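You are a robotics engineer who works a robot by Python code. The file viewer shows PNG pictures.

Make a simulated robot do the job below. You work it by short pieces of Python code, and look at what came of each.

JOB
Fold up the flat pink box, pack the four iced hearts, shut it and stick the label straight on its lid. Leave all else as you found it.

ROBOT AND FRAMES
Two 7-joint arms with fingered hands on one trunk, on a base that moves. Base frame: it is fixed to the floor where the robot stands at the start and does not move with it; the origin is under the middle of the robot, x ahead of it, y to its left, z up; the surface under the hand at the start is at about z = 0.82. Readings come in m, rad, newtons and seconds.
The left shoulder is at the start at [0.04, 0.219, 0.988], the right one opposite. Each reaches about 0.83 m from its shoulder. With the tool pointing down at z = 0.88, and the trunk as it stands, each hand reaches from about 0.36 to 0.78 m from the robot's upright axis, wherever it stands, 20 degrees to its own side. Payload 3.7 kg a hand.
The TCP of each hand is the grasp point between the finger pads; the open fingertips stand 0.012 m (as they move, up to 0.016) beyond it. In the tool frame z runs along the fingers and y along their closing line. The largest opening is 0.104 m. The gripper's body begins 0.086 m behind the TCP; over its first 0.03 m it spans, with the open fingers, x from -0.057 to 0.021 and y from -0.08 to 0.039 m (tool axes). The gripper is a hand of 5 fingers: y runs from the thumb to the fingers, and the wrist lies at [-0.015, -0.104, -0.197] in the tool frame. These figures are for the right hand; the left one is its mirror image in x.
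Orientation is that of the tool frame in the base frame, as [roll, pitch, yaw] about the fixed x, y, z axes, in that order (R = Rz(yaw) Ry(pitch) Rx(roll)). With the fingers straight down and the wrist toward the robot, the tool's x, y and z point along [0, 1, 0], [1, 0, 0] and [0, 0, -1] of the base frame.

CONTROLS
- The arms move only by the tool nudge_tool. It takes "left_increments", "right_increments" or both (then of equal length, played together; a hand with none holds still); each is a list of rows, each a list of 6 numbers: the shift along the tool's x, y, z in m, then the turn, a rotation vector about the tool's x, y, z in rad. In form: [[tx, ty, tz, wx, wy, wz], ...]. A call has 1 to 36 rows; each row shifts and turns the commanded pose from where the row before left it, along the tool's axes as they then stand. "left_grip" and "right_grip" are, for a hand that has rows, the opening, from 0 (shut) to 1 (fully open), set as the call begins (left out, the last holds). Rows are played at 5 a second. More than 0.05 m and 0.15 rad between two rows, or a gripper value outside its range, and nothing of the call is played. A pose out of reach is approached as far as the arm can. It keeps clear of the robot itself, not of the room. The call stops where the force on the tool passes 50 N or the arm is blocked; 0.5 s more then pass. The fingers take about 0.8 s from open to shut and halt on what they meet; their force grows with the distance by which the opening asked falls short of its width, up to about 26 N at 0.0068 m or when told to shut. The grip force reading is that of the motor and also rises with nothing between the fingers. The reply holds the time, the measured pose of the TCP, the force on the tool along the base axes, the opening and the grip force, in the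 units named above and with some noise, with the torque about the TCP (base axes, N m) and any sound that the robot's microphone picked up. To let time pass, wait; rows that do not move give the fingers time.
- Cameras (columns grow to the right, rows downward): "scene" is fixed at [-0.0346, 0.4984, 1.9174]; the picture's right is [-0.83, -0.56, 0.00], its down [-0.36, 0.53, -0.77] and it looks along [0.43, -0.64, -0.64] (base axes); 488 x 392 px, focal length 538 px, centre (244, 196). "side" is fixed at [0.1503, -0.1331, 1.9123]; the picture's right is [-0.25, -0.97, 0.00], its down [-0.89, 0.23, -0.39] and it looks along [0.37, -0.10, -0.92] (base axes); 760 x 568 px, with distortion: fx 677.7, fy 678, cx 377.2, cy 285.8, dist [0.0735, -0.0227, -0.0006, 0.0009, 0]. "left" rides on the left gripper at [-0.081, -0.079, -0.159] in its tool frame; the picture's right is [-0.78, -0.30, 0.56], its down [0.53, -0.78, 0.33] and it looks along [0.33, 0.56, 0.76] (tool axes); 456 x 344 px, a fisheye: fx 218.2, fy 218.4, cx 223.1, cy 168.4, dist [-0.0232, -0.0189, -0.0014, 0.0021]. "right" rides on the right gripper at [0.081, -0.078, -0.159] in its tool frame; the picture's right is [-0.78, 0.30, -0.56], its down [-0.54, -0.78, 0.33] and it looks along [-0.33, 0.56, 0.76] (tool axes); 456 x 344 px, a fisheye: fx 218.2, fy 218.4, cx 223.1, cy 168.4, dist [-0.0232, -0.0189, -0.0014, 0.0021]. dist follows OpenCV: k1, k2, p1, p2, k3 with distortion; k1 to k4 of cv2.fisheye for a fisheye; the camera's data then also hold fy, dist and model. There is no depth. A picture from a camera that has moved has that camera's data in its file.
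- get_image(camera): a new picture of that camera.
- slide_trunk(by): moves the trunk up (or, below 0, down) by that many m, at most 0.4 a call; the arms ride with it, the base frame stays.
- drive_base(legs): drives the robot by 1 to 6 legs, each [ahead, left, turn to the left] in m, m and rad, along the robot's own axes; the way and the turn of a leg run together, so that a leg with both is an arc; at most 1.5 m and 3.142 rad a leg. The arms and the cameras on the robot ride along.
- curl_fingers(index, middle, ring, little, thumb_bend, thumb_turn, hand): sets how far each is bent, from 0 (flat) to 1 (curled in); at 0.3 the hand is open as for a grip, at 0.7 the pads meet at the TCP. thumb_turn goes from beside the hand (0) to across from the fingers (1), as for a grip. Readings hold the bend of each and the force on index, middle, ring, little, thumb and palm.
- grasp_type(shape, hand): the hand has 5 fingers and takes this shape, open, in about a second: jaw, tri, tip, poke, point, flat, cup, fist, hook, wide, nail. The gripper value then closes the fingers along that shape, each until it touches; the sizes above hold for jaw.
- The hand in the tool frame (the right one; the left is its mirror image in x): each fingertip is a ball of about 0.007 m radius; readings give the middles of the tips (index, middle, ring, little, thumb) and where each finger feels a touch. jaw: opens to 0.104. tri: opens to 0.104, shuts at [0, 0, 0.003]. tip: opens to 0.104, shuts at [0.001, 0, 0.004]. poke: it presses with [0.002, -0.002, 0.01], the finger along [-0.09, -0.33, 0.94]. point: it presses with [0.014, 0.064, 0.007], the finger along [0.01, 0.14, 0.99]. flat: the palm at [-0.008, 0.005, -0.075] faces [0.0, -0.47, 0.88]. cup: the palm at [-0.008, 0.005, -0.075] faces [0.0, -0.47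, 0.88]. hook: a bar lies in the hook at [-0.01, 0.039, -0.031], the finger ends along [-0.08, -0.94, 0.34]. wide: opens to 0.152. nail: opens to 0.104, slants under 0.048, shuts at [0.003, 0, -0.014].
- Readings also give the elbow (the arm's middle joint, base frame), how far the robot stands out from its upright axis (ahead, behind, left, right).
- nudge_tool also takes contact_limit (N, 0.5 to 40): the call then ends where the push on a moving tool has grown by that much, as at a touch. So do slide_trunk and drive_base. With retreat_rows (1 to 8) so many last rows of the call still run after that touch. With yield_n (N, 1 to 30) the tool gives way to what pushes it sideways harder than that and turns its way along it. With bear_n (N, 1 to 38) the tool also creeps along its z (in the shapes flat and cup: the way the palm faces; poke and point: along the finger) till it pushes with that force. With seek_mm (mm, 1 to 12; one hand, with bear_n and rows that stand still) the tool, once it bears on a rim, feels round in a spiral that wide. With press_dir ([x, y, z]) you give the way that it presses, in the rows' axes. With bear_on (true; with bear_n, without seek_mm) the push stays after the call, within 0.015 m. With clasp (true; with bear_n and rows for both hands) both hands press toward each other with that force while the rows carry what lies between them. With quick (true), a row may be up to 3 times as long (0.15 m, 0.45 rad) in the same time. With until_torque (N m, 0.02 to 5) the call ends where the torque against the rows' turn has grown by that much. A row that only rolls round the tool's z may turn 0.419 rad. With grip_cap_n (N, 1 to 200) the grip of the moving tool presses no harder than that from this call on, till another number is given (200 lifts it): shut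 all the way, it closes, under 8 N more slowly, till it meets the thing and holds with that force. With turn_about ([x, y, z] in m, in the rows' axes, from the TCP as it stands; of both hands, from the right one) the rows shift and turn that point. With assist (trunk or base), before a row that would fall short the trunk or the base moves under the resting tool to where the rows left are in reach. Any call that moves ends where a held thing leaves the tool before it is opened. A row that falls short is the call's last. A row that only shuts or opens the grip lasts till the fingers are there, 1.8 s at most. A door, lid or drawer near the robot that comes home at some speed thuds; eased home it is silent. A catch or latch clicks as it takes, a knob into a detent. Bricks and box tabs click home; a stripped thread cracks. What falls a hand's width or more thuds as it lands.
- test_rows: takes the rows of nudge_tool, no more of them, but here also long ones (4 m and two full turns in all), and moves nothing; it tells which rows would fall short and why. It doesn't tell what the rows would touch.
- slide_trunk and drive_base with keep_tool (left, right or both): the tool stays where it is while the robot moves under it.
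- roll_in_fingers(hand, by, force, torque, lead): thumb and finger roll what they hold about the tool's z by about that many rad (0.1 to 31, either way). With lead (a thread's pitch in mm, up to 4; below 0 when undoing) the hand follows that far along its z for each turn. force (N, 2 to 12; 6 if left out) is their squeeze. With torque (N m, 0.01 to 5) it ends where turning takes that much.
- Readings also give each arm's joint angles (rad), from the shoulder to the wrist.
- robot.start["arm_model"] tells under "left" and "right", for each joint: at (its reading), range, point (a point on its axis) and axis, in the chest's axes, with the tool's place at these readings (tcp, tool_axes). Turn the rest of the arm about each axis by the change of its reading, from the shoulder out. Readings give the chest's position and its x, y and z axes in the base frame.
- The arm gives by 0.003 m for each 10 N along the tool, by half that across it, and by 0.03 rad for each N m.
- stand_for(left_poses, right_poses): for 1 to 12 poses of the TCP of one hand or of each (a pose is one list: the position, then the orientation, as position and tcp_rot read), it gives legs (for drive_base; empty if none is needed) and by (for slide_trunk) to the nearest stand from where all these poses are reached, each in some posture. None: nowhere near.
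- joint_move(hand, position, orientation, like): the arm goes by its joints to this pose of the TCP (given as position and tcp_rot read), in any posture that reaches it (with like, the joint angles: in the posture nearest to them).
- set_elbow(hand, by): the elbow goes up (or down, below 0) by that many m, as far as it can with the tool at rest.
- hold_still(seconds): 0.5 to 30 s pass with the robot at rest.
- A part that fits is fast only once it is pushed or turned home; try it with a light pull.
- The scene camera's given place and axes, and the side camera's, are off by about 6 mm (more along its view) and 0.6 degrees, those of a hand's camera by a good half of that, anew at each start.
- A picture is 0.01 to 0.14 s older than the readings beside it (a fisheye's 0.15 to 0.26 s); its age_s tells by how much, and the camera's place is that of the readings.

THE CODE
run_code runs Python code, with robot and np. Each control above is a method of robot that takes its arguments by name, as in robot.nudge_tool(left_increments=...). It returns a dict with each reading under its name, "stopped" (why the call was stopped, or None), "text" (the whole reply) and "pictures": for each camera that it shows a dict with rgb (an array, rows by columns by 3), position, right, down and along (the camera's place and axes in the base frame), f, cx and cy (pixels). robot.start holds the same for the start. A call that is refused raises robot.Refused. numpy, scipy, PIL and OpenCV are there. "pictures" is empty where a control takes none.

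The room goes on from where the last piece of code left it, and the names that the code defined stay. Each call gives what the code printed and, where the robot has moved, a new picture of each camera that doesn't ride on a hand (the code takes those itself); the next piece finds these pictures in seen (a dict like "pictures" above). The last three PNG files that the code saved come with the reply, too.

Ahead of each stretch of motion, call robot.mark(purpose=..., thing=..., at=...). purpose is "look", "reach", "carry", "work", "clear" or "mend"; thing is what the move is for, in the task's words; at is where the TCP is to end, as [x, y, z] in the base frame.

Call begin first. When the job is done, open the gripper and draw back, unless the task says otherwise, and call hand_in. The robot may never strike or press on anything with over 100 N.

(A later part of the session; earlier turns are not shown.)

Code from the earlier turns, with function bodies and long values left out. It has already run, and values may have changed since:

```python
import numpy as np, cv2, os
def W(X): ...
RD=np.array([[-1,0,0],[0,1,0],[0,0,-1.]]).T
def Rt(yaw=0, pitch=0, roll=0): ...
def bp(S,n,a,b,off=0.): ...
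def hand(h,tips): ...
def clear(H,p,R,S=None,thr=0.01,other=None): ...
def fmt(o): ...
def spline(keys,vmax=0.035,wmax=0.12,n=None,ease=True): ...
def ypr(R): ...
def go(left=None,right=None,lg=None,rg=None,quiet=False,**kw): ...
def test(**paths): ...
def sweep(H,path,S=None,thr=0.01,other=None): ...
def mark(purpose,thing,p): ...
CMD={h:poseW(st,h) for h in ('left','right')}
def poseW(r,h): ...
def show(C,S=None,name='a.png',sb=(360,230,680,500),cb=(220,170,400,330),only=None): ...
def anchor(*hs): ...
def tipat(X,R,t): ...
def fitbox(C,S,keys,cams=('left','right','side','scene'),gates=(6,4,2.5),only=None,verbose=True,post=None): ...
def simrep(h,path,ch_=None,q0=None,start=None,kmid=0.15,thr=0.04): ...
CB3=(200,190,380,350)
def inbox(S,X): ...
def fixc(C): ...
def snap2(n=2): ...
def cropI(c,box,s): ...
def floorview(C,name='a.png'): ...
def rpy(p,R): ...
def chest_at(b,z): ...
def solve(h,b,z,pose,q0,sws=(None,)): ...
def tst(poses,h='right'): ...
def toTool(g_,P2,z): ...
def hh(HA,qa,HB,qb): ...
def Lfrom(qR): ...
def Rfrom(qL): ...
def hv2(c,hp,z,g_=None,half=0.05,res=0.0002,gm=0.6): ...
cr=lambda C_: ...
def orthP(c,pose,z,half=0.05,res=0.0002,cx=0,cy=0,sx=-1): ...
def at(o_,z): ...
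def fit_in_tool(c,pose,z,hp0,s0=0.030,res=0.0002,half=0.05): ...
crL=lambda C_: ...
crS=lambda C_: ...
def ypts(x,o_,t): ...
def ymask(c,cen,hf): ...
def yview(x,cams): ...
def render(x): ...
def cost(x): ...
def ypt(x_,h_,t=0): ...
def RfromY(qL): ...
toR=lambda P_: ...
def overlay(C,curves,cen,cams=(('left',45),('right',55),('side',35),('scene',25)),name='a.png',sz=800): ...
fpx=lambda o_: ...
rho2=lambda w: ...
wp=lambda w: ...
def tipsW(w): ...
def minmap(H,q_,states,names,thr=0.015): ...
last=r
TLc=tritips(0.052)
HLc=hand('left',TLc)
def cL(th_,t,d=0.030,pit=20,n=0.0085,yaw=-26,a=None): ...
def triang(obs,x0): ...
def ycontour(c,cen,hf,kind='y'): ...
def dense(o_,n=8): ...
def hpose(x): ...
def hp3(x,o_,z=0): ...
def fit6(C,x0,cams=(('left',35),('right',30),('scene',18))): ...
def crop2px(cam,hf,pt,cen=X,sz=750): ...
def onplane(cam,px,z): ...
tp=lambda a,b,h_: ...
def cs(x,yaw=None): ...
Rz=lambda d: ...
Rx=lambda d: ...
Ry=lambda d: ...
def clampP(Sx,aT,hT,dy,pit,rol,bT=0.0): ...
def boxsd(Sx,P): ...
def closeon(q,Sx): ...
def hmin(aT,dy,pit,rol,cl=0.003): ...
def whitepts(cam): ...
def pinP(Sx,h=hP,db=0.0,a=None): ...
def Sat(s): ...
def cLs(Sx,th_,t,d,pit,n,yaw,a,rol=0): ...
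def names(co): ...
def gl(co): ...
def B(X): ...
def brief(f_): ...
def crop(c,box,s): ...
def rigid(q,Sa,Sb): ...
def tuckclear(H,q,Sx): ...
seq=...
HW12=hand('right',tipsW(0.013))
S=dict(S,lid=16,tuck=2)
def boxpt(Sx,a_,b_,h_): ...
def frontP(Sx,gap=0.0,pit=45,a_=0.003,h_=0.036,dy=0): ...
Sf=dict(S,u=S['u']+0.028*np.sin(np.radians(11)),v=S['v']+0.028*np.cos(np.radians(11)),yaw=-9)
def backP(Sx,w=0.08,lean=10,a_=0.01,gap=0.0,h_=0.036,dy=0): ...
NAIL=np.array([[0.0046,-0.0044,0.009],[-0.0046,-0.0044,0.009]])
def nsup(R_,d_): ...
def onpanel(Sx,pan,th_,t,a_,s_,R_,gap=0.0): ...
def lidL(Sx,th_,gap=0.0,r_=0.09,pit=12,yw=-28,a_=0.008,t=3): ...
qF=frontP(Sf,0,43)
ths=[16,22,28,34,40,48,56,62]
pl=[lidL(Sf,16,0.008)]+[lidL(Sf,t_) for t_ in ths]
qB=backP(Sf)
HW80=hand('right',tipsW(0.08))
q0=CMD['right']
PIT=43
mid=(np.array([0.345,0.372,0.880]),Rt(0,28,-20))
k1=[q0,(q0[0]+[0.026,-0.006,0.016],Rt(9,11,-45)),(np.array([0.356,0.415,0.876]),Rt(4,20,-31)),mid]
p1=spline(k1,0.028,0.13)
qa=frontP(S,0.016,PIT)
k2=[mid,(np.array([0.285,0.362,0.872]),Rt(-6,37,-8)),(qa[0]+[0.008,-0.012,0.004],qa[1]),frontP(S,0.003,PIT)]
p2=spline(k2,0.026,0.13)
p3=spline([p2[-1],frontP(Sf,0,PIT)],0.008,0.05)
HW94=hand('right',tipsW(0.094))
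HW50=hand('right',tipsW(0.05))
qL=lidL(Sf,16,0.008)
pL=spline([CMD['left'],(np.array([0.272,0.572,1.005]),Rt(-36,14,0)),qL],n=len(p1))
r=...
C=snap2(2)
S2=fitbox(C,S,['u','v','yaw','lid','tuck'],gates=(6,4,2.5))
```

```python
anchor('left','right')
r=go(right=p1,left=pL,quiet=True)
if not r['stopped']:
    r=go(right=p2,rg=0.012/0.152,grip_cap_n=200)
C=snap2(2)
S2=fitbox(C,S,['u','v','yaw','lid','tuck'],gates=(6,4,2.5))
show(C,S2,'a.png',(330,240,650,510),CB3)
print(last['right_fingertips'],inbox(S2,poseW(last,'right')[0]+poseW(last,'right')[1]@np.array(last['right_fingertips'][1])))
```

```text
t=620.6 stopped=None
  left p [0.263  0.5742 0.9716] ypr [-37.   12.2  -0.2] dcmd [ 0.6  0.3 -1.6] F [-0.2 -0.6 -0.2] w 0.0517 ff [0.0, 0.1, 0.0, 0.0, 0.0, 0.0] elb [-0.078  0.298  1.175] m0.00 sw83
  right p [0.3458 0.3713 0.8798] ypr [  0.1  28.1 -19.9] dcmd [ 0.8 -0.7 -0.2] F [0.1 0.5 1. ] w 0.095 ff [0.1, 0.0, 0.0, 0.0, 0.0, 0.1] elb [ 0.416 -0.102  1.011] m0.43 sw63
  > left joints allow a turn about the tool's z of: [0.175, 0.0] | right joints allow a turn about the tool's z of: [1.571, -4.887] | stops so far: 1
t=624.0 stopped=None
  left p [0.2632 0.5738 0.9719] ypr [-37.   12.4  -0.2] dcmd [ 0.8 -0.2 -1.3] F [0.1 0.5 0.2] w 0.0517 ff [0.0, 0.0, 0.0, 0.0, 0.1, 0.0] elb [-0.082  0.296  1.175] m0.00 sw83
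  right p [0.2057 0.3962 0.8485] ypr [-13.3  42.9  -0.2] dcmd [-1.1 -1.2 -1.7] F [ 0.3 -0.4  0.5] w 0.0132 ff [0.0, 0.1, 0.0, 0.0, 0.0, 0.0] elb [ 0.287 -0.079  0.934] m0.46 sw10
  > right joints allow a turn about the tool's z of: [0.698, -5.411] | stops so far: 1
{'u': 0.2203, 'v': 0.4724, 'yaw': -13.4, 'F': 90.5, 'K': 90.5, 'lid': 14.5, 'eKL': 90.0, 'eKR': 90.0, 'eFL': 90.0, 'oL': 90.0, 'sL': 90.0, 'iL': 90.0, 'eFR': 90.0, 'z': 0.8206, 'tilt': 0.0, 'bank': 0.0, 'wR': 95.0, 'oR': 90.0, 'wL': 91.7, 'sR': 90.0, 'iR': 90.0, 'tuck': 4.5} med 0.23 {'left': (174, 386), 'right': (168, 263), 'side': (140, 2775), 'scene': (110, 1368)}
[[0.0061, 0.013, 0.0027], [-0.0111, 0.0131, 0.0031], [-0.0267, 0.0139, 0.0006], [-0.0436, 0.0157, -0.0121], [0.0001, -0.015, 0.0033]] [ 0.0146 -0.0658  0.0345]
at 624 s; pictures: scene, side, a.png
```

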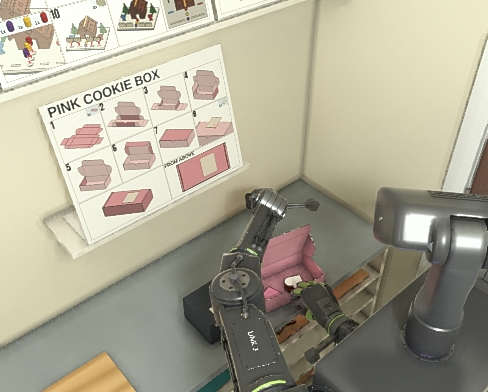

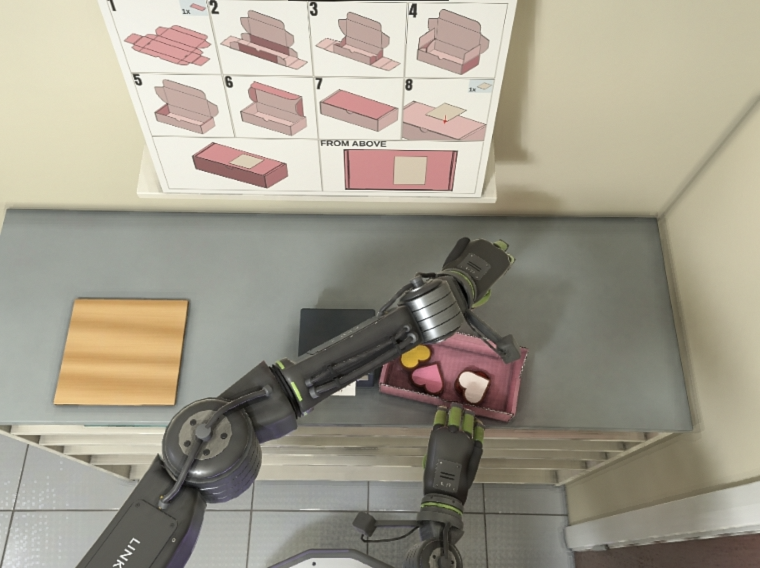

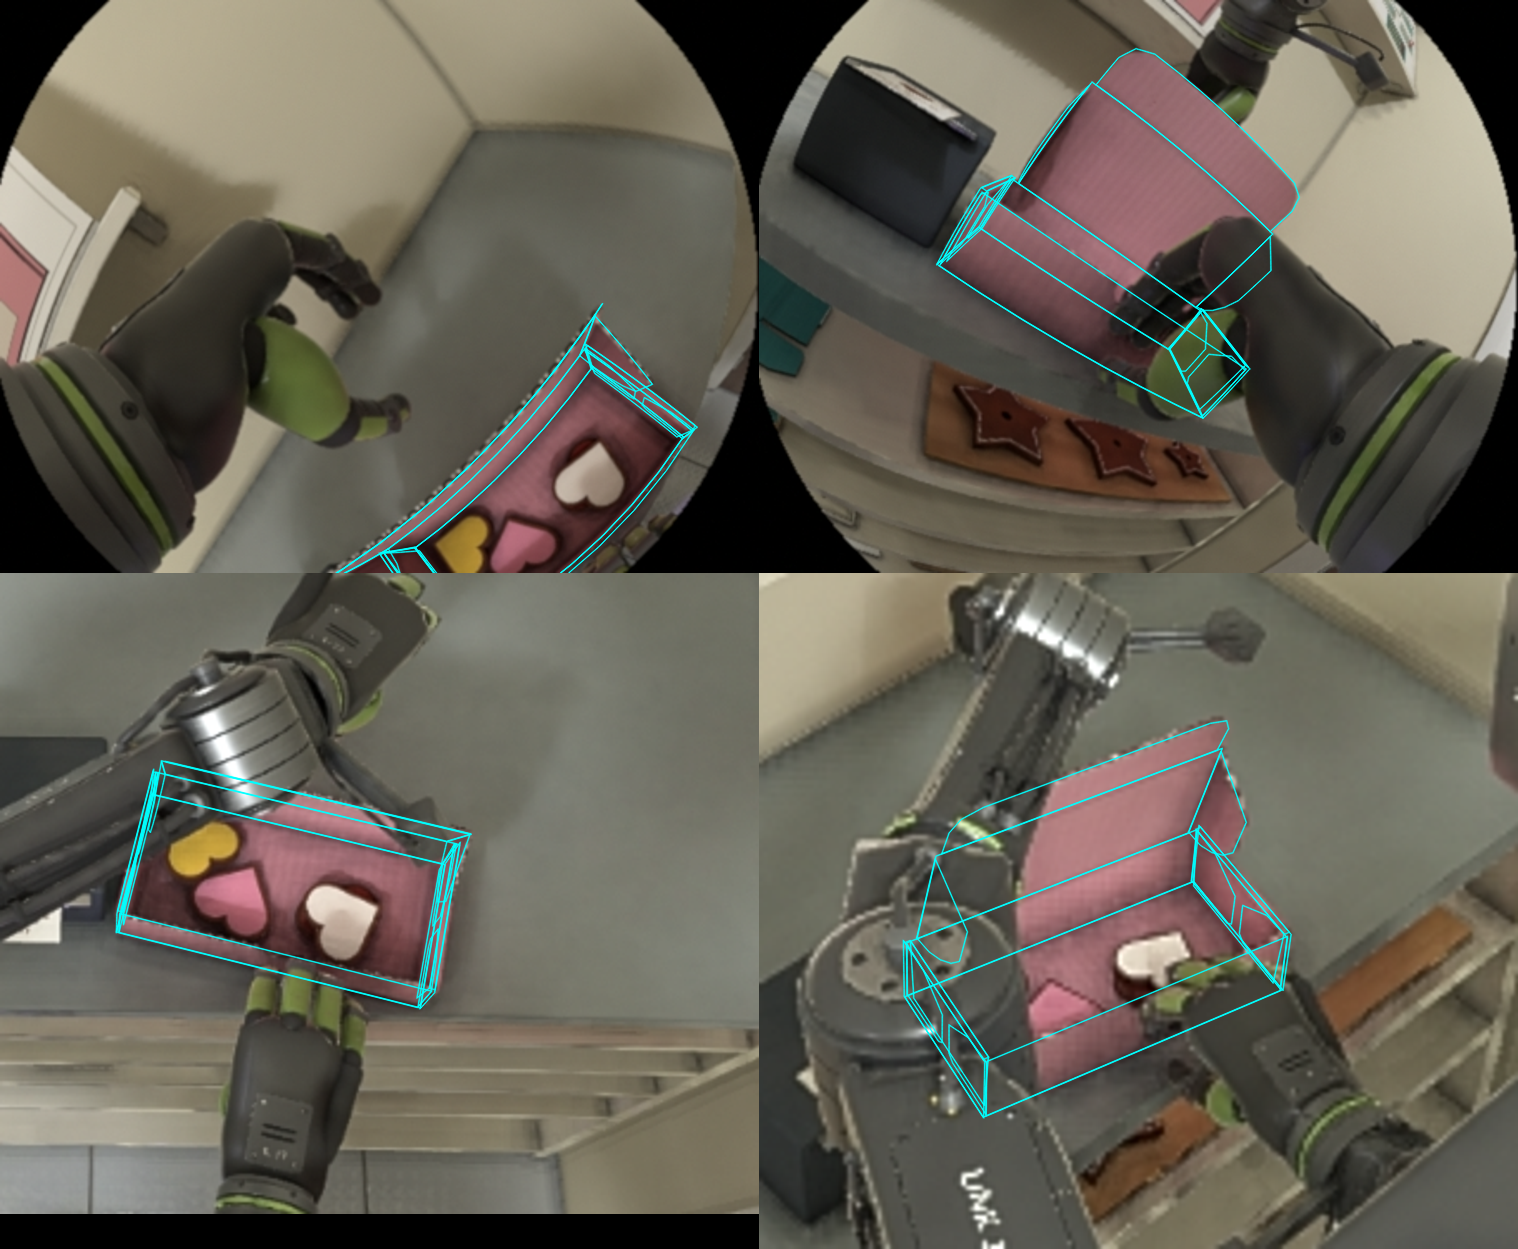

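```python
p3=spline([CMD['right'],frontP(Sf,-0.002,PIT,h_=0.037)],0.007,0.05)
mark('mend','pink box, back from the edge',p3[-1][0])
r=go(right=p3)
C=snap2(2)
S2=fitbox(C,dict(Sf,lid=15,tuck=3),['u','v','yaw','lid','tuck'],gates=(9,6,4,2.5))
show(C,S2,'a.png',(330,240,650,510),CB3)
print([inbox(S2,poseW(last,'right')[0]+poseW(last,'right')[1]@np.array(t_)).round(4) for t_ in last['right_fingertips']])
```

```text
t=625.4 stopped=None
  left p [0.2628 0.5735 0.9733] ypr [-37.   12.4  -0.2] dcmd [ 0.3 -0.5  0.1] F [-0.8 -0.2 -0.4] w 0.0517 ff [0.0, 0.0, 0.0, 0.1, 0.0, 0.0] elb [-0.082  0.296  1.175] m0.00 sw83
  right p [0.217  0.4286 0.8499] ypr [-9.2 42.8 -0. ] dcmd [-1.6 -0.3 -1.3] F [-0.5 -0.1 -1. ] w 0.0132 ff [0.0, 0.3, 0.1, 0.0, 0.0, 0.0] elb [ 0.315 -0.049  0.931] m0.51 sw21
  > right_touch: [-, [-0.0114, 0.0307, 0.0005], -, -, -] | right joints allow a turn about the tool's z of: [0.698, -5.411] | stops so far: 1
{'u': 0.2249, 'v': 0.5003, 'yaw': -3.2, 'F': 90.5, 'K': 90.5, 'lid': 13.3, 'eKL': 90.0, 'eKR': 90.0, 'eFL': 90.0, 'oL': 90.0, 'sL': 90.0, 'iL': 90.0, 'eFR': 90.0, 'z': 0.8206, 'tilt': 0.0, 'bank': 0.0, 'wR': 95.0, 'oR': 90.0, 'wL': 91.7, 'sR': 90.0, 'iR': 90.0, 'tuck': 10.0} med 0.36 {'left': (253, 507), 'right': (169, 249), 'side': (227, 2922), 'scene': (118, 1334)}
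[array([-0.0087, -0.0601,  0.0361]), array([ 0.0084, -0.0615,  0.0359]), array([ 0.0238, -0.0643,  0.0383]), array([ 0.0399, -0.0733,  0.0488]), array([-0.0049, -0.0807,  0.0167])]
at 625 s; pictures: scene, side, a.png
```

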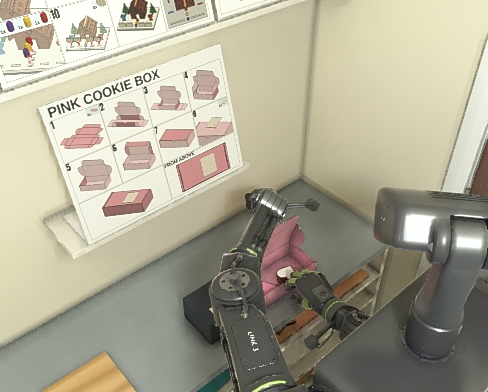

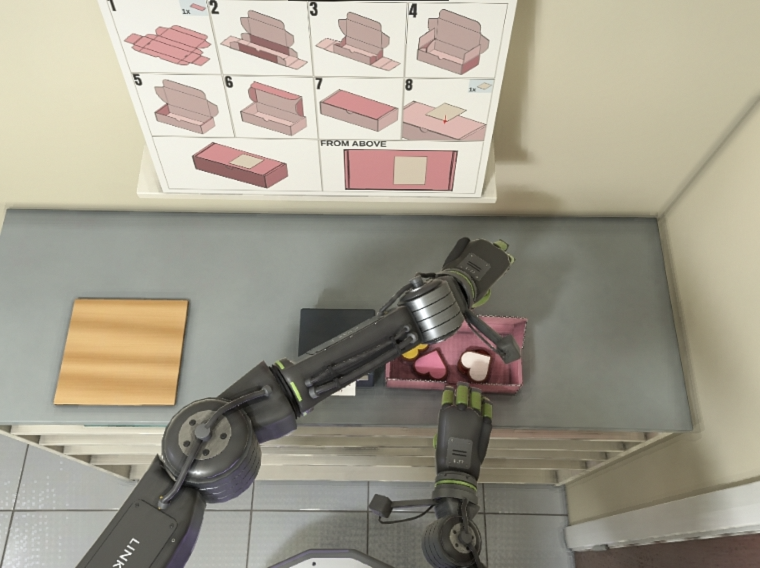

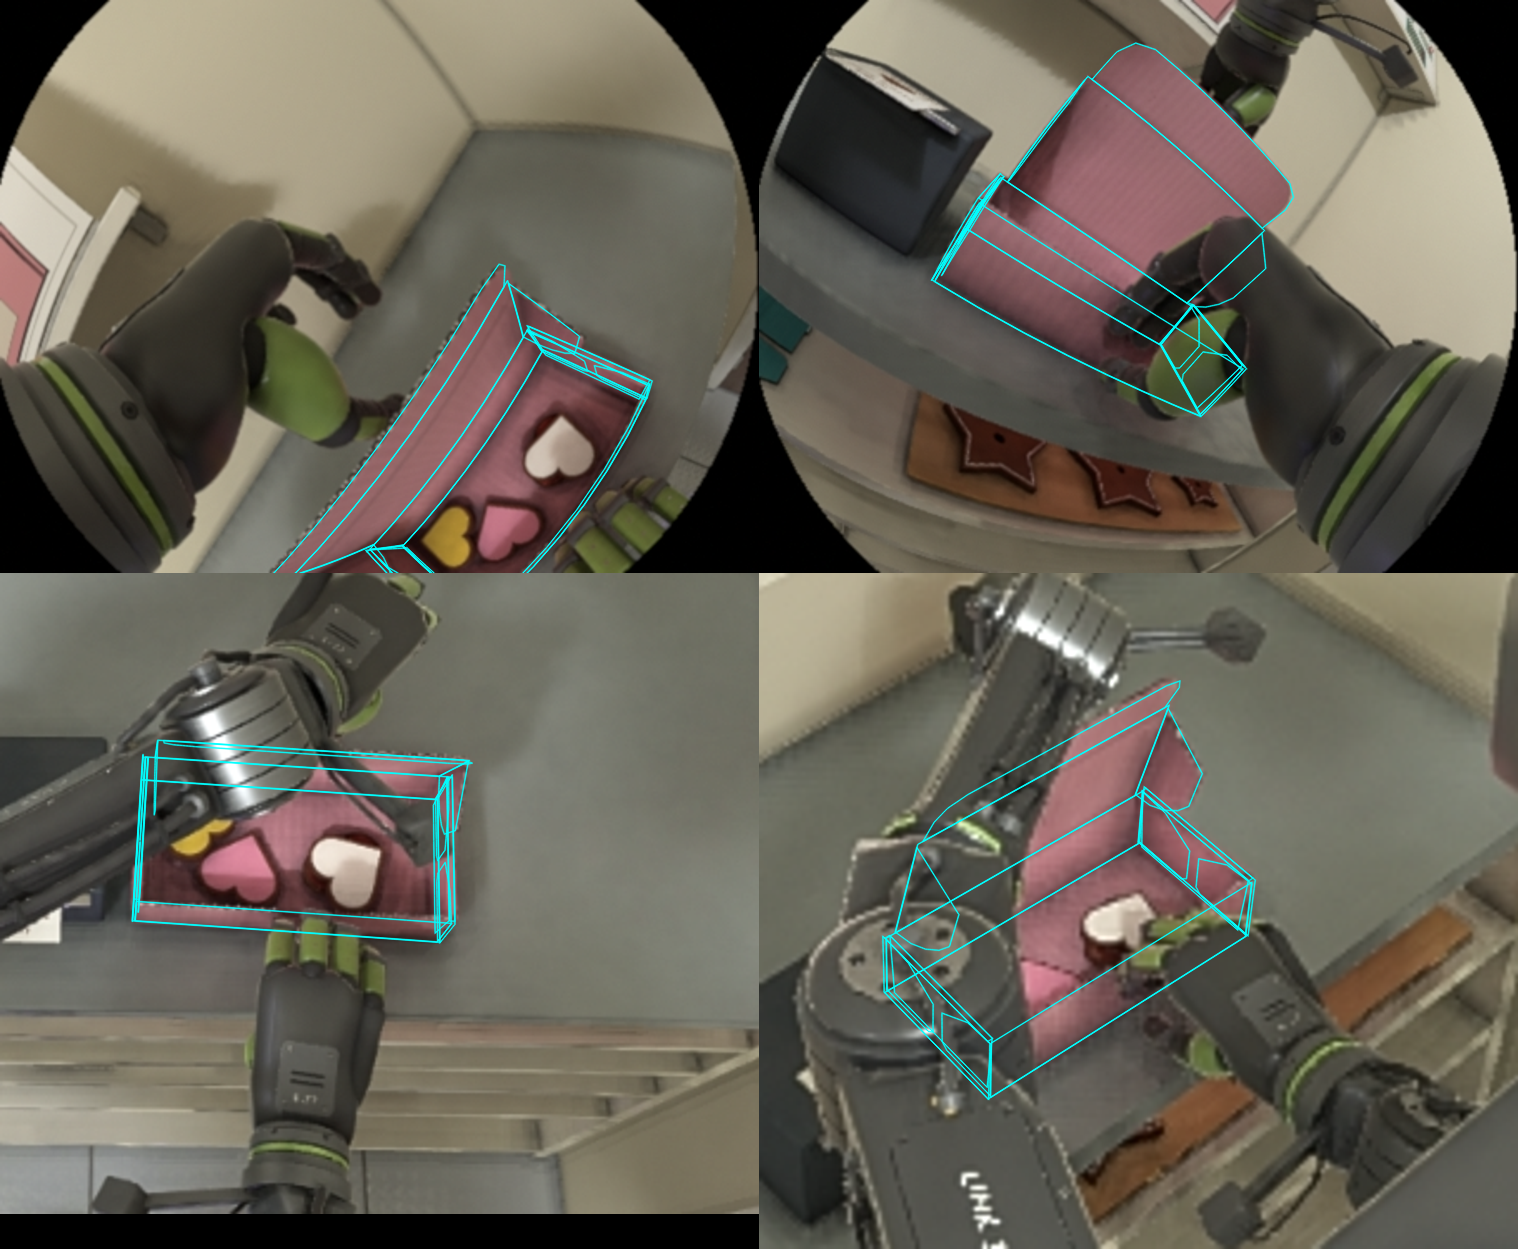

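```python
S=dict(S2,lid=15,tuck=3)
def lq(th_,**k_): return lidL(S,th_,r_=0.092-0.008*min(1,(th_-16)/44),a_=0.003,yw=-34,**k_)
keys=[CMD['left']]+[lq(t_) for t_ in (19,26,33,41)]
for q_ in keys: print(q_[0].round(4),np.round(ypr(q_[1]),1))
path=spline(keys,0.006,0.08); print(len(path),test(left=path))
mark('work','shut the pink box',path[-1][0])
r=go(left=path,contact_limit=5)
print(last['right_finger forces'],last['left_finger forces'])
C=snap2(2)
S2=fitbox(C,dict(S,lid=41,tuck=3),['u','v','yaw','tilt','z','lid','tuck'],gates=(9,6,4,2.5))
show(C,S2,'a.png',(330,240,650,510),CB3)
```

```text
[0.2624 0.5739 0.9732] [-37.  12.  -0.]
[0.2498 0.5593 0.9706] [-37.2  12.   -0. ]
[0.249  0.5456 0.9648] [-37.2  12.   -0. ]
[0.2485 0.5368 0.9597] [-37.2  12.   -0. ]
[0.248  0.5276 0.9526] [-37.2  12.   -0. ]
test: every row is in reach
left fingertips at the last pose, as now bent (base frame): [[0.464, -0.403, 0.956], [0.478, -0.392, 0.956], [0.458, -0.342, 1.006], [0.465, -0.333, 1.012], [0.43, -0.346, 0.942]]
11 None
t=628.5 stopped=None
  left p [0.2466 0.5262 0.9534] ypr [-37.1  12.2  -0.2] dcmd [-1.4 -1.5  0.8] F [0.5 0.7 1. ] w 0.0525 ff [0.0, 0.1, 0.0, 0.0, 1.5, 0.0] elb [-0.127  0.316  1.164] m0.16 sw86
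  right p [0.2169 0.4283 0.8501] ypr [-9.1 42.9 -0.1] dcmd [-1.7 -0.7 -1.1] F [-1.  -1.8  0.4] w 0.0124 ff [0.1, 1.4, 0.0, 0.1, 0.0, 0.1] elb [ 0.313 -0.053  0.935] m0.51 sw21
  > left_touch: [-, -, -, -, [-0.0043, -0.0379, 0.0118]] | right_touch: [-, [-0.0111, 0.0305, 0.0008], -, -, -] | left joints allow a turn about the tool's z of: [0.349, -0.524] | stops so far: 1
[0.1, 1.4, 0.0, 0.1, 0.0, 0.1] [0.0, 0.1, 0.0, 0.0, 1.5, 0.0]
{'u': 0.2249, 'v': 0.5015, 'yaw': -2.6, 'F': 90.5, 'K': 90.5, 'lid': 42.2, 'eKL': 90.0, 'eKR': 90.0, 'eFL': 90.0, 'oL': 90.0, 'sL': 90.0, 'iL': 90.0, 'eFR': 90.0, 'z': 0.8225, 'tilt': 0.2, 'bank': 0.0, 'wR': 95.0, 'oR': 90.0, 'wL': 91.7, 'sR': 90.0, 'iR': 90.0, 'tuck': 0.4} med 0.27 {'left': (378, 747), 'right': (134, 203), 'side': (186, 2852), 'scene': (85, 1298)}
at 629 s; pictures: scene, side, a.png
```

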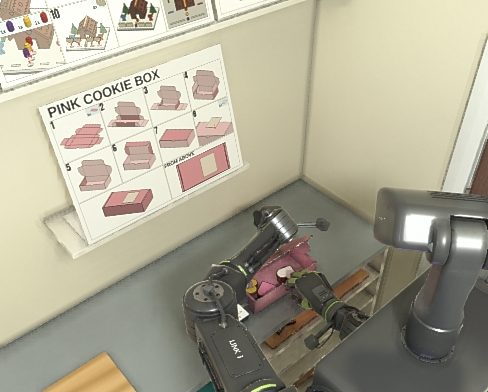

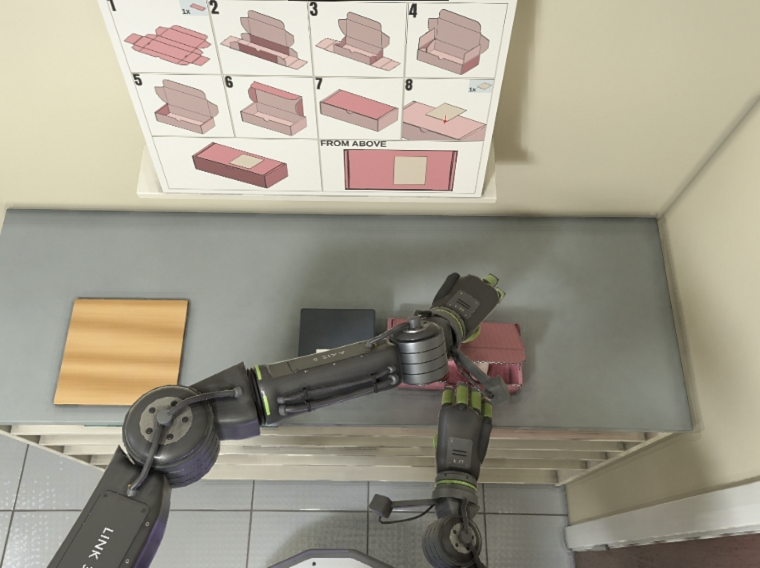

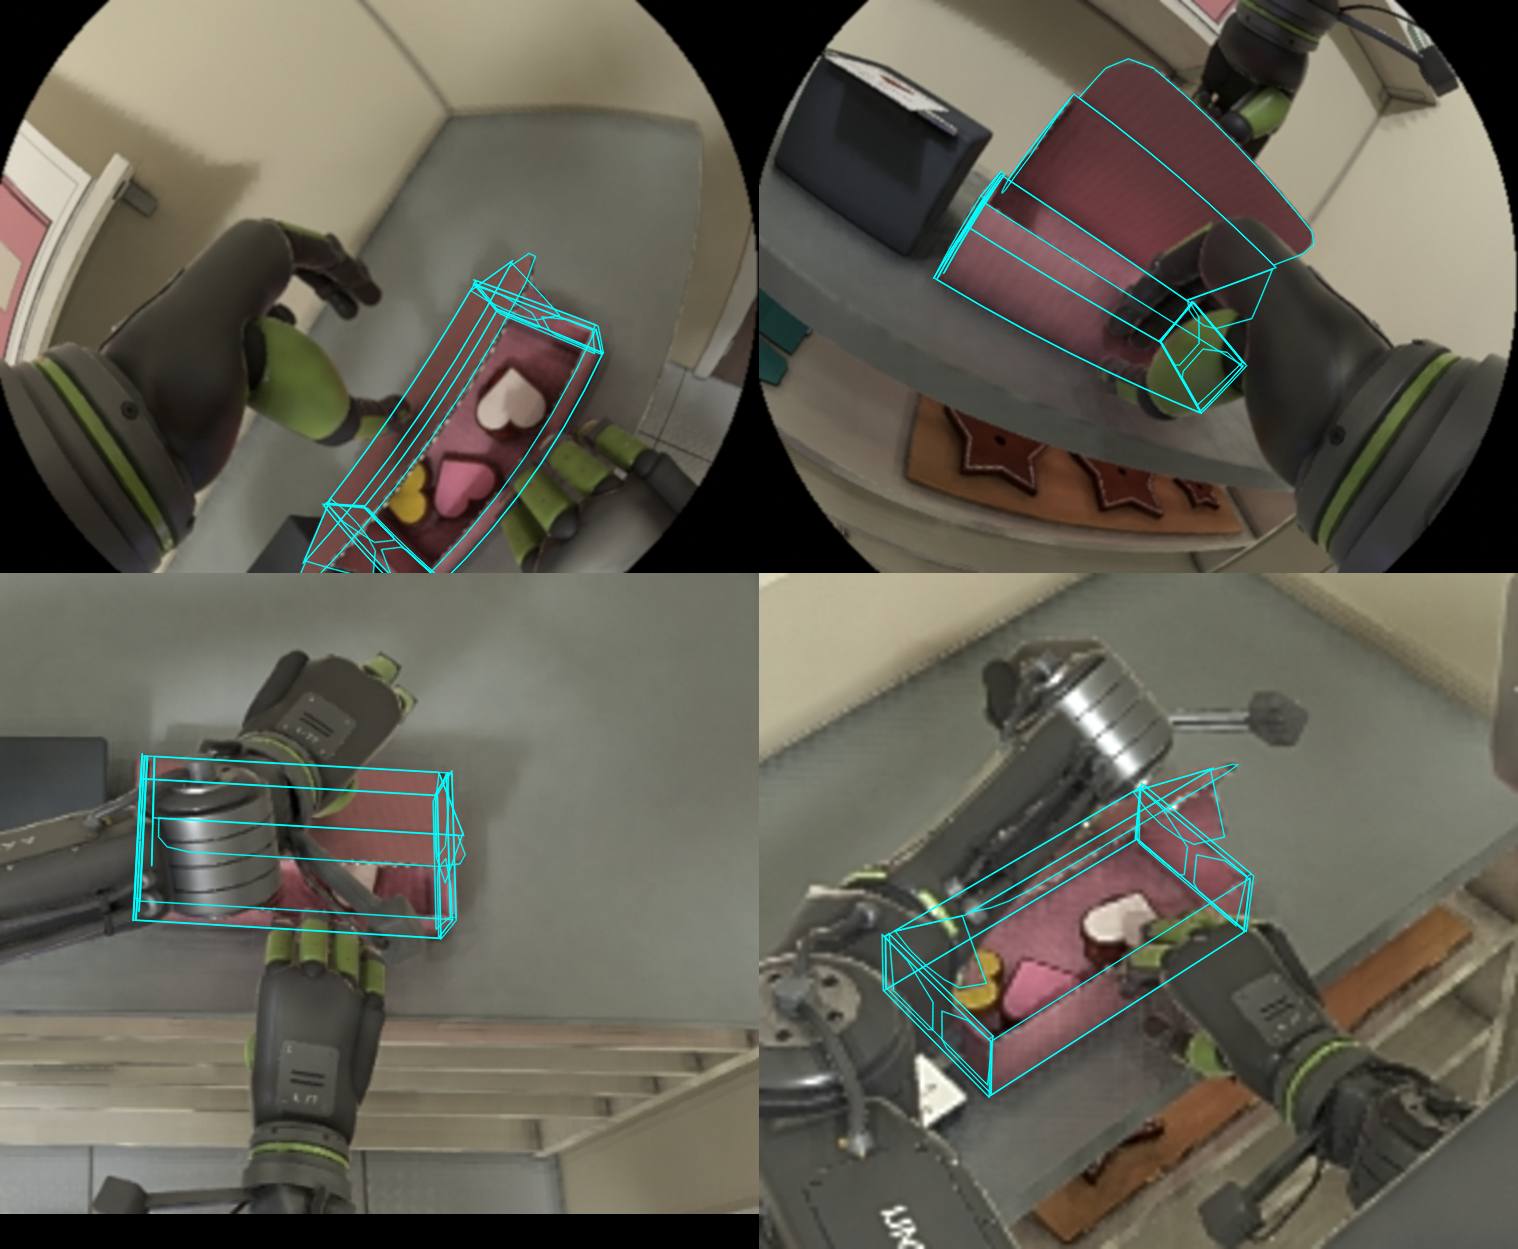

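```python
S=dict(S2,z=0.8206,tilt=0,tuck=2); S=fitbox(C,S,['u','v','yaw','lid'],gates=(4,2.5))
keys=[CMD['left']]+[lq(t_) for t_ in (49,55,60)]
HRn=hand('right',np.array(last['right_fingertips']))
print(fmt({k_:v for k_,v in clear(HRn,*poseW(last,'right'),dict(S,lid=62,tuck=3),0.03).items() if k_[0] in('lid','tuck')}), hh(HRn,poseW(last,'right'),HLc,keys[-1]))
path=spline(keys,0.007,0.08); print(len(path))
mark('work','shut the pink box',path[-1][0])
r=go(left=path,contact_limit=5)
print(last['right_finger forces'],last['left_finger forces'])
C=snap2(2)
S2=fitbox(C,dict(S,lid=61,tuck=2),['u','v','yaw','lid','tuck'],gates=(9,6,4,2.5))
show(C,S2,'a.png',(330,240,650,510),CB3)
```

```text
{'u': 0.2253, 'v': 0.5027, 'yaw': -2.7, 'F': 90.5, 'K': 90.5, 'lid': 42.5, 'eKL': 90.0, 'eKR': 90.0, 'eFL': 90.0, 'oL': 90.0, 'sL': 90.0, 'iL': 90.0, 'eFR': 90.0, 'z': 0.8206, 'tilt': 0.0, 'bank': 0.0, 'wR': 95.0, 'oR': 90.0, 'wL': 91.7, 'sR': 90.0, 'iR': 90.0, 'tuck': 2.0} med 0.4 {'left': (379, 747), 'right': (83, 203), 'side': (187, 2852), 'scene': (85, 1298)}
lid/index:24 lid/index1:24 lid/middle:18 lid/middle1:18 lid/ring:22 lid/ring1:22 tuck/index:21 tuck/index1:16 tuck/little:20 tuck/little1:20 tuck/middle:16 tuck/middle1:12 tuck/palm:20 tuck/ring:18 tuck/ring1:15 (np.float64(31.8), 'middle1', 'thumb')
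5
t=630.2 stopped=None
  left p [0.2478 0.5125 0.9305] ypr [-36.6  12.1  -0.3] dcmd [ 0.5 -0.2 -0.9] F [0.7 0.8 1.1] w 0.0523 ff [0.0, 0.1, 0.0, 0.1, 1.4, 0.1] elb [-0.127  0.308  1.141] m0.17 sw81
  right p [0.2171 0.4282 0.8501] ypr [-9.1 42.9 -0.1] dcmd [-1.5 -0.7 -1.1] F [ 0.3 -1.1  0.6] w 0.013 ff [0.0, 0.5, 0.0, 0.1, 0.0, 0.0] elb [ 0.313 -0.053  0.935] m0.51 sw21
  > left_touch: [-, -, -, -, [-0.0045, -0.0376, 0.0118]] | right_touch: [-, [-0.0109, 0.0313, 0.001], -, -, -] | left joints allow a turn about the tool's z of: [0.524, -0.524] | stops so far: 1
[0.0, 0.5, 0.0, 0.1, 0.0, 0.0] [0.0, 0.1, 0.0, 0.1, 1.4, 0.1]
{'u': 0.225, 'v': 0.5009, 'yaw': -2.6, 'F': 90.5, 'K': 90.5, 'lid': 60.4, 'eKL': 90.0, 'eKR': 90.0, 'eFL': 90.0, 'oL': 90.0, 'sL': 90.0, 'iL': 90.0, 'eFR': 90.0, 'z': 0.8206, 'tilt': 0.0, 'bank': 0.0, 'wR': 95.0, 'oR': 90.0, 'wL': 91.7, 'sR': 90.0, 'iR': 90.0, 'tuck': 0.8} med 0.22 {'left': (399, 573), 'right': (39, 102), 'side': (128, 2837), 'scene': (69, 1246)}
at 630 s; pictures: scene, side, a.png
```

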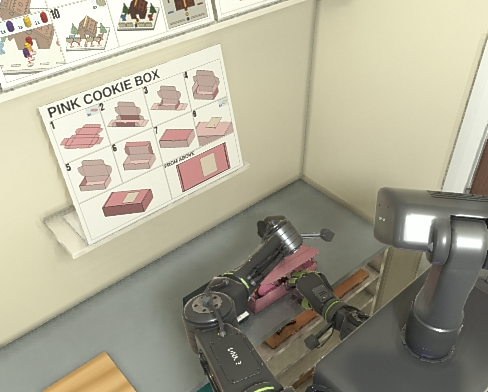

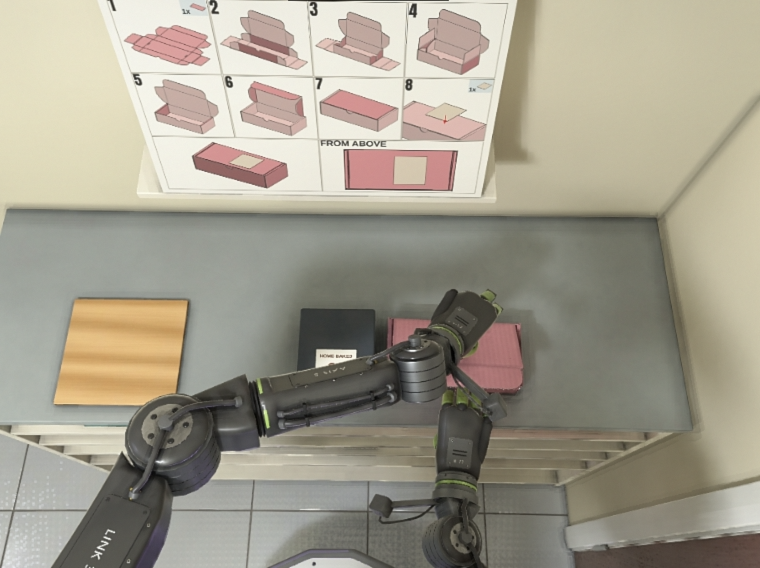

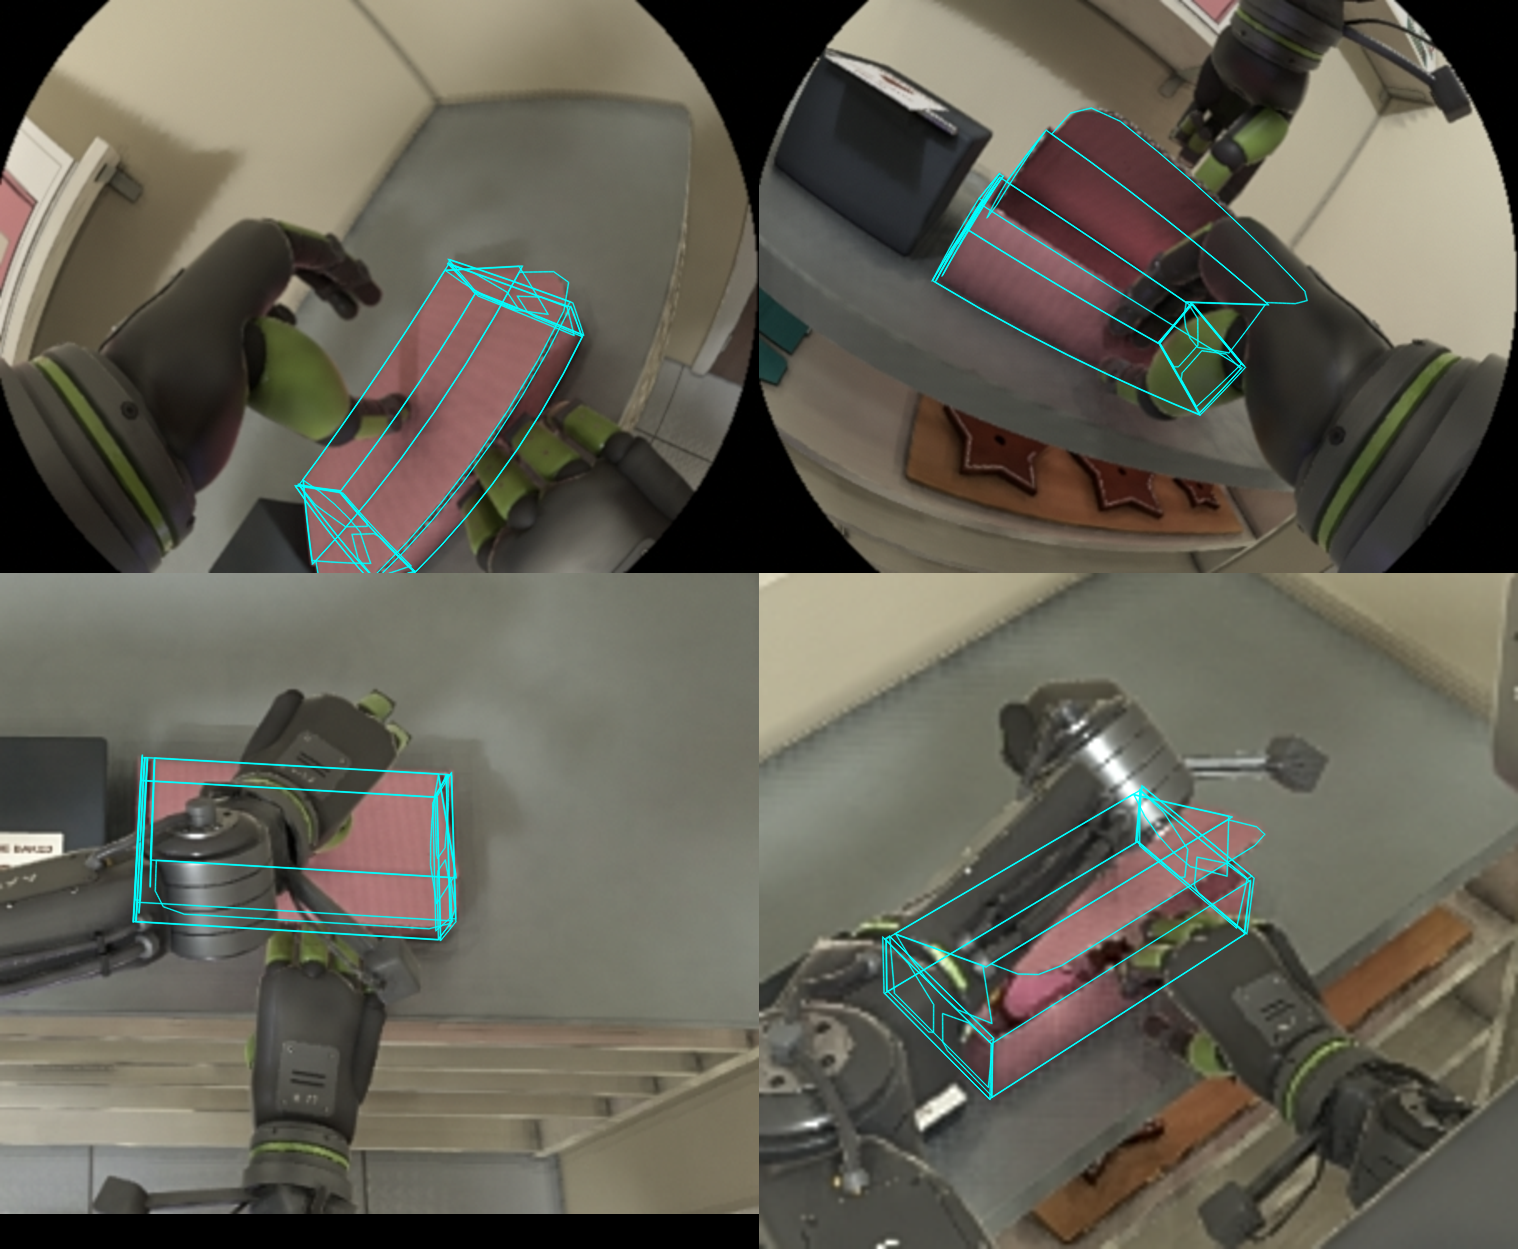

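```python
S=dict(S2)
from scipy.optimize import brentq
LL=0.0995
def fulc2(t):
    def f_(th_):
        a_=np.radians(th_); g=np.radians(th_+t)
        return (0.1038-LL*np.sin(a_))*np.cos(g)-(0.0005-LL*np.cos(a_))*np.sin(g)-0.0008
    th_=brentq(f_,40,95); a_=np.radians(th_); g=np.radians(th_+t)
    return th_,(0.1038-LL*np.sin(a_))*np.sin(g)+(0.0005-LL*np.cos(a_))*np.cos(g)
def tippos(th_,t):
    return np.array([LL*np.sin(np.radians(th_))+0.0449*np.sin(np.radians(th_+t)),LL*np.cos(np.radians(th_))+0.0449*np.cos(np.radians(th_+t))])
print([(t,round(fulc2(t)[0],1),round(fulc2(t)[1],3)) for t in (3,20,35,50,60,70,78,85,92)])
print([((a_,b_),tippos(a_,b_).round(4).tolist()) for a_,b_ in ((66,92),(63,95),(62,100),(62,103),(65,103),(68,103),(70,103))])
def tuckL(Sx,th_,t,d,pit,yw=-40,a_=-0.005,gap=0.0): return onpanel(Sx,'tuck',th_,t,a_,d,Rt(Sx['yaw']+yw,pit,0),gap)
seq3=[(89.2,3,0.037,14),(88.6,20,0.036,14),(87.8,35,0.035,15),(86.2,50,0.034,17),(84.4,60,0.033,19),(80.5,70,0.032,21),(76,79,0.031,22),(70,88,0.030,23),(63,96,0.030,23),(62,103,0.029,22),(68,103,0.029,22)]
def backP(Sx,lean=3,a_=0.0,gap=0.0,h_=0.032,dy=0,pit=0):
    R_=Rz(Sx['yaw'])@Rx(lean)@Rz(90+dy)@Rx(pit)@RD
    return boxpt(Sx,a_,0.0523+0.0075+gap,h_),R_
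HW90=hand('right',tipsW(0.09))
def touchK(q_,Sx):
    c_=clear(HW90,*q_,dict(Sx,lid=70,tuck=90),0.02); return [round(min([9]+[v for k_,v in c_.items() if k_[0] in('K','lid') and k_[1].startswith(f)])*1000,1) for f in('index','thumb')]
for dy in (0,3,4,5): print(dy,touchK(backP(S,dy=dy,gap=0.004),S))
qB=backP(S,dy=4,gap=0.004,a_=0.005)
for x_ in seq3:
    q_=tuckL(S,*x_); print(x_,inbox(S,q_[0]+q_[1]@TLc[4]).round(4),hh(HW90,qB,HLc,q_),fmt(clear(HLc,*q_,dict(S,lid=x_[0],tuck=x_[1]),0.012)))
```

```text
[(3, 89.2, np.float64(0.004)), (20, 88.4, np.float64(0.005)), (35, 87.6, np.float64(0.006)), (50, 86.3, np.float64(0.007)), (60, 85.1, np.float64(0.009)), (70, 83.0, np.float64(0.013)), (78, 80.1, np.float64(0.017)), (85, 76.0, np.float64(0.025)), (92, 69.6, np.float64(0.036))]
[((66, 92), [0.1077, -0.0012]), ((63, 95), [0.1055, 0.0035]), ((62, 100), [0.1017, 0.004]), ((62, 103), [0.0995, 0.0033]), ((65, 103), [0.0995, -0.0019]), ((68, 103), [0.0993, -0.0071]), ((70, 103), [0.099, -0.0105])]
0 [np.float64(-4.1), np.float64(2.2)]
3 [np.float64(-6.9), np.float64(4.9)]
4 [np.float64(-7.8), np.float64(5.8)]
5 [np.float64(-8.7), np.float64(6.7)]
(89.2, 3, 0.037, 14) [-0.005  -0.0859  0.0587] (np.float64(48.8), 'thumb1', 'middle1') tuck/thumb:3
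(88.6, 20, 0.036, 14) [-0.005  -0.0859  0.049 ] (np.float64(50.0), 'thumb1', 'middle1') F/index:10 lid/index:6 lid/middle:6 tuck/index:8 tuck/thumb:3
(87.8, 35, 0.035, 15) [-0.005  -0.083   0.0413] (np.float64(49.2), 'thumb1', 'middle1') F/index:8 lid/index:-2 lid/middle:-1 tuck/index:4 tuck/thumb:2
(86.2, 50, 0.034, 17) [-0.005  -0.078   0.0364] (np.float64(46.1), 'thumb1', 'middle1') F/index:11 lid/index:-7 lid/middle:-6 tuck/index:7 tuck/thumb:1
(84.4, 60, 0.033, 19) [-0.005  -0.0737  0.0358] (np.float64(42.8), 'thumb1', 'middle1') lid/index:-7 lid/middle:-6 tuck/index:11 tuck/thumb:0
(80.5, 70, 0.032, 21) [-0.005  -0.0697  0.0408] (np.float64(38.7), 'thumb1', 'middle1') F/thumb:11 lid/index:-5 lid/middle:-3 tuck/thumb:0
(76, 79, 0.031, 22) [-0.005  -0.0658  0.0476] (np.float64(34.5), 'thumb1', 'middle1') F/thumb:7 lid/index:-3 lid/middle:-0 tuck/thumb:0
(70, 88, 0.03, 23) [-0.005  -0.0612  0.0575] (np.float64(30.8), 'palm', 'middle1') F/thumb:5 lid/index:1 lid/middle:5 tuck/thumb:0
(63, 96, 0.03, 23) [-0.005  -0.056   0.0684] (np.float64(24.4), 'palm', 'middle1') F/thumb:11 lid/index:4 lid/middle:9 tuck/thumb:0
(62, 103, 0.029, 22) [-0.005  -0.0522  0.0692] (np.float64(19.9), 'palm', 'middle1') F/thumb:12 lid/index:4 lid/middle:9 tuck/thumb:0
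(68, 103, 0.029, 22) [-0.005  -0.0537  0.0583] (np.float64(22.6), 'thumb1', 'middle1') F/thumb:1 lid/index:1 lid/middle:5 tuck/thumb:0
at 630 s; pictures: none, as the robot has not moved
```

```python
def setL(w):
    T_=np.array([[-0.0092,0.0075+w/2,0.0035],[0.0081,0.0075+w/2,0.0044],[0.0251,-0.0083,-0.0555],[0.0362,-0.008,-0.0616],[0,-0.008-w/2,0.003]])
    return T_,hand('left',T_)
TL0,HL0=TLc.copy(),HLc
for dy in (-3,-4): print(dy,touchK(backP(S,dy=dy,gap=0.003,lean=-9,h_=0.044),S))
qB=backP(S,dy=-3.4,gap=0.003,lean=-9,h_=0.044,a_=0.005)
for w_,yw in ((0.07,-36),(0.08,-36),(0.08,-42)):
    TLc,HLc=setL(w_); print('opening',w_,'yaw',yw)
    seq3=[(89.2,3,0.037,16),(88.4,20,0.036,17),(87.6,35,0.035,19),(86.3,50,0.034,21),(85.0,60,0.033,21),(81.5,70,0.032,21),(77,79,0.031,20),(70,88,0.030,19),(63,96,0.030,18),(62,103,0.029,18),(68,103,0.029,18)]
    for x_ in seq3[2:]:
        q_=tuckL(S,*x_,yw=yw); Sy=dict(S,lid=x_[0],tuck=x_[1]); nrm=bp(Sy,'tuck',0,0.22,-1)-bp(Sy,'tuck',0,0.22,0)
        print('  ',x_,'nail %.1f'%(1000*(NAIL@(q_[1].T@-nrm)).max()),hh(HW90,qB,HLc,q_)[0],fmt({k_:v for k_,v in clear(HLc,*q_,Sy,0.012).items() if k_[1] not in('thumb',)}))
TLc,HLc=TL0,HL0
```

```text
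-3 [np.float64(0.1), np.float64(0.9)]
-4 [np.float64(1.0), np.float64(-0.0)]
opening 0.07 yaw -36
   (87.6, 35, 0.035, 19) nail 9.3 50.9 lid/index:10 lid/middle:9
   (86.3, 50, 0.034, 21) nail 8.3 47.9 lid/index:5 lid/middle:5
   (85.0, 60, 0.033, 21) nail 7.3 43.2 lid/index:2 lid/middle:2
   (81.5, 70, 0.032, 21) nail 6.4 39.2 lid/index:3 lid/middle:4
   (77, 79, 0.031, 20) nail 5.7 34.4 lid/index:4 lid/middle:6
   (70, 88, 0.03, 19) nail 5.2 29.3 lid/index:8 lid/middle:11
   (63, 96, 0.03, 18) nail 4.9 24.1 lid/index:12
   (62, 103, 0.029, 18) nail 4.0 20.5 
   (68, 103, 0.029, 18) nail 3.0 21.0 lid/index:9 lid/middle:12
opening 0.08 yaw -36
   (87.6, 35, 0.035, 19) nail 9.3 46.1 
   (86.3, 50, 0.034, 21) nail 8.3 43.1 lid/index:9 lid/middle:9
   (85.0, 60, 0.033, 21) nail 7.3 38.4 lid/index:7 lid/middle:7
   (81.5, 70, 0.032, 21) nail 6.4 34.5 lid/index:8 lid/middle:8
   (77, 79, 0.031, 20) nail 5.7 30.0 lid/index:9 lid/middle:11
   (70, 88, 0.03, 19) nail 5.2 25.3 
   (63, 96, 0.03, 18) nail 4.9 20.8 
   (62, 103, 0.029, 18) nail 4.0 17.3 
   (68, 103, 0.029, 18) nail 3.0 17.2 
opening 0.08 yaw -42
   (87.6, 35, 0.035, 19) nail 9.5 52.4 
   (86.3, 50, 0.034, 21) nail 8.6 49.0 lid/index:9 lid/middle:9
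   (85.0, 60, 0.033, 21) nail 7.6 44.4 lid/index:6 lid/middle:6
   (81.5, 70, 0.032, 21) nail 6.8 40.4 lid/index:7 lid/middle:8
   (77, 79, 0.031, 20) nail 6.1 36.4 lid/index:8 lid/middle:10
   (70, 88, 0.03, 19) nail 5.7 32.4 lid/index:12
   (63, 96, 0.03, 18) nail 5.4 28.1 
   (62, 103, 0.029, 18) nail 4.5 24.6 
   (68, 103, 0.029, 18) nail 3.5 24.5 lid/index:12
at 630 s; pictures: none, as the robot has not moved
```

```python
anchor('left','right')
qB=backP(S,dy=-3.4,gap=0.004,lean=-9,h_=0.044,a_=0.005); print(qB[0].round(3),np.round(ypr(qB[1]),1))
q0=CMD['right']
def mkR(k3,k4):
    return [q0,(q0[0]+[0.014,-0.030,0.004],Rt(-7,40,0)),(np.array([0.300,0.372,0.870]),Rt(6,30,0)),k3,k4,(np.array([0.315,0.580,0.898]),Rt(77,0,-6)),(qB[0]+[0.020,0.022,0.016],qB[1])]
for k3,k4 in (((np.array([0.362,0.415,0.888]),Rt(28,14,0)),(np.array([0.368,0.51,0.900]),Rt(56,2,-2))),
              ((np.array([0.362,0.415,0.888]),Rt(15,14,0)),(np.array([0.368,0.51,0.900]),Rt(45,2,-2)))):
    pR=spline(mkR(k3,k4),0.030,0.13); print(len(pR)); o_=simrep('right',pR); print([round(float(x_[1][0]),3) for x_ in o_[::2]])
    nL=len(pR); 
    pl_k=[CMD['left']]+[lidL(S,t_,r_=rr,a_=0.003,yw=-34,pit=pp,t=1) for t_,rr,pp in ((68,0.083,13),(78,0.082,15),(87.5,0.081,17))]
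    pLs=spline(pl_k,n=10); pLs=[CMD['left']]*4+pLs+[pLs[-1]]*(nL-14)
    thl=[60]*4+list(np.linspace(62,88,10))+[88]*(nL-14)
    print([ (i,fmt(clear(HW12,*pR[i],dict(S,lid=thl[i],tuck=1),0.012))) for i in range(nL) if clear(HW12,*pR[i],dict(S,lid=thl[i],tuck=1),0.012)])
    print('hh',[(i,hh(HW12,pR[i],HLc,pLs[i])) for i in range(nL) if hh(HW12,pR[i],HLc,pLs[i])[0]<25])
    print(test(left=pLs,right=pR))
```

```text
[0.233 0.564 0.864] [84.  -0.5 -9. ]
18
right margin -24.83@17 links: wallR:17@7 | end elbow [0.195 0.24  1.456] q [ 18.05  -3.13 -16.82 -15.16 -16.52  18.06  27.84]
[0.267, 0.327, 0.452, 0.528, 0.52, 0.47, 0.407, 0.282, 0.172]
[]
hh []
test: right hand would fall short: row 15, 16, 17 (row 15: the arm is stretched; short by 0.014 m and 0.052 rad; no clear posture reaches the last pose from here; it does with the base 0.1 m ahead and 0.0 to the left; it does with the tool turned by [-0.175, -0.489, 0.0] rad about the base axes; with assist the robot looks for a place from which the rows are in reach)
left fingertips at the last pose, as now bent (base frame): [[0.435, -0.393, 0.903], [0.449, -0.381, 0.903], [0.427, -0.328, 0.949], [0.433, -0.319, 0.954], [0.401, -0.338, 0.884]]
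right fingertips at the last pose, as now bent (base frame): [[0.504, -0.378, 0.878], [0.52, -0.384, 0.874], [0.537, -0.389, 0.876], [0.553, -0.393, 0.885], [0.501, -0.406, 0.877]]
None
19
right margin -45.63@18 links: wallR:25@7 | end elbow [-0.093  0.049  1.162] q [ -2.53   4.45  -5.66  48.14 -37.56 -31.33  43.45]
[0.267, 0.325, 0.447, 0.519, 0.511, 0.465, 0.41, 0.344, 0.072, -0.093]
[]
hh []
test: right hand would fall short: row 16, 17, 18 (row 16: the arm is stretched; short by 0.015 m and 0.07 rad; no clear posture reaches the last pose from here; it does with the base 0.1 m ahead and 0.0 to the left; it does with the tool turned by [-0.175, -0.489, 0.0] rad about the base axes; with assist the robot looks for a place from which the rows are in reach)
left fingertips at the last pose, as now bent (base frame): [[0.435, -0.393, 0.903], [0.449, -0.381, 0.903], [0.427, -0.328, 0.949], [0.433, -0.319, 0.954], [0.401, -0.338, 0.884]]
right fingertips at the last pose, as now bent (base frame): [[0.505, -0.379, 0.878], [0.52, -0.384, 0.875], [0.537, -0.39, 0.876], [0.553, -0.393, 0.886], [0.501, -0.406, 0.878]]
None
at 630 s; pictures: scene, side
```

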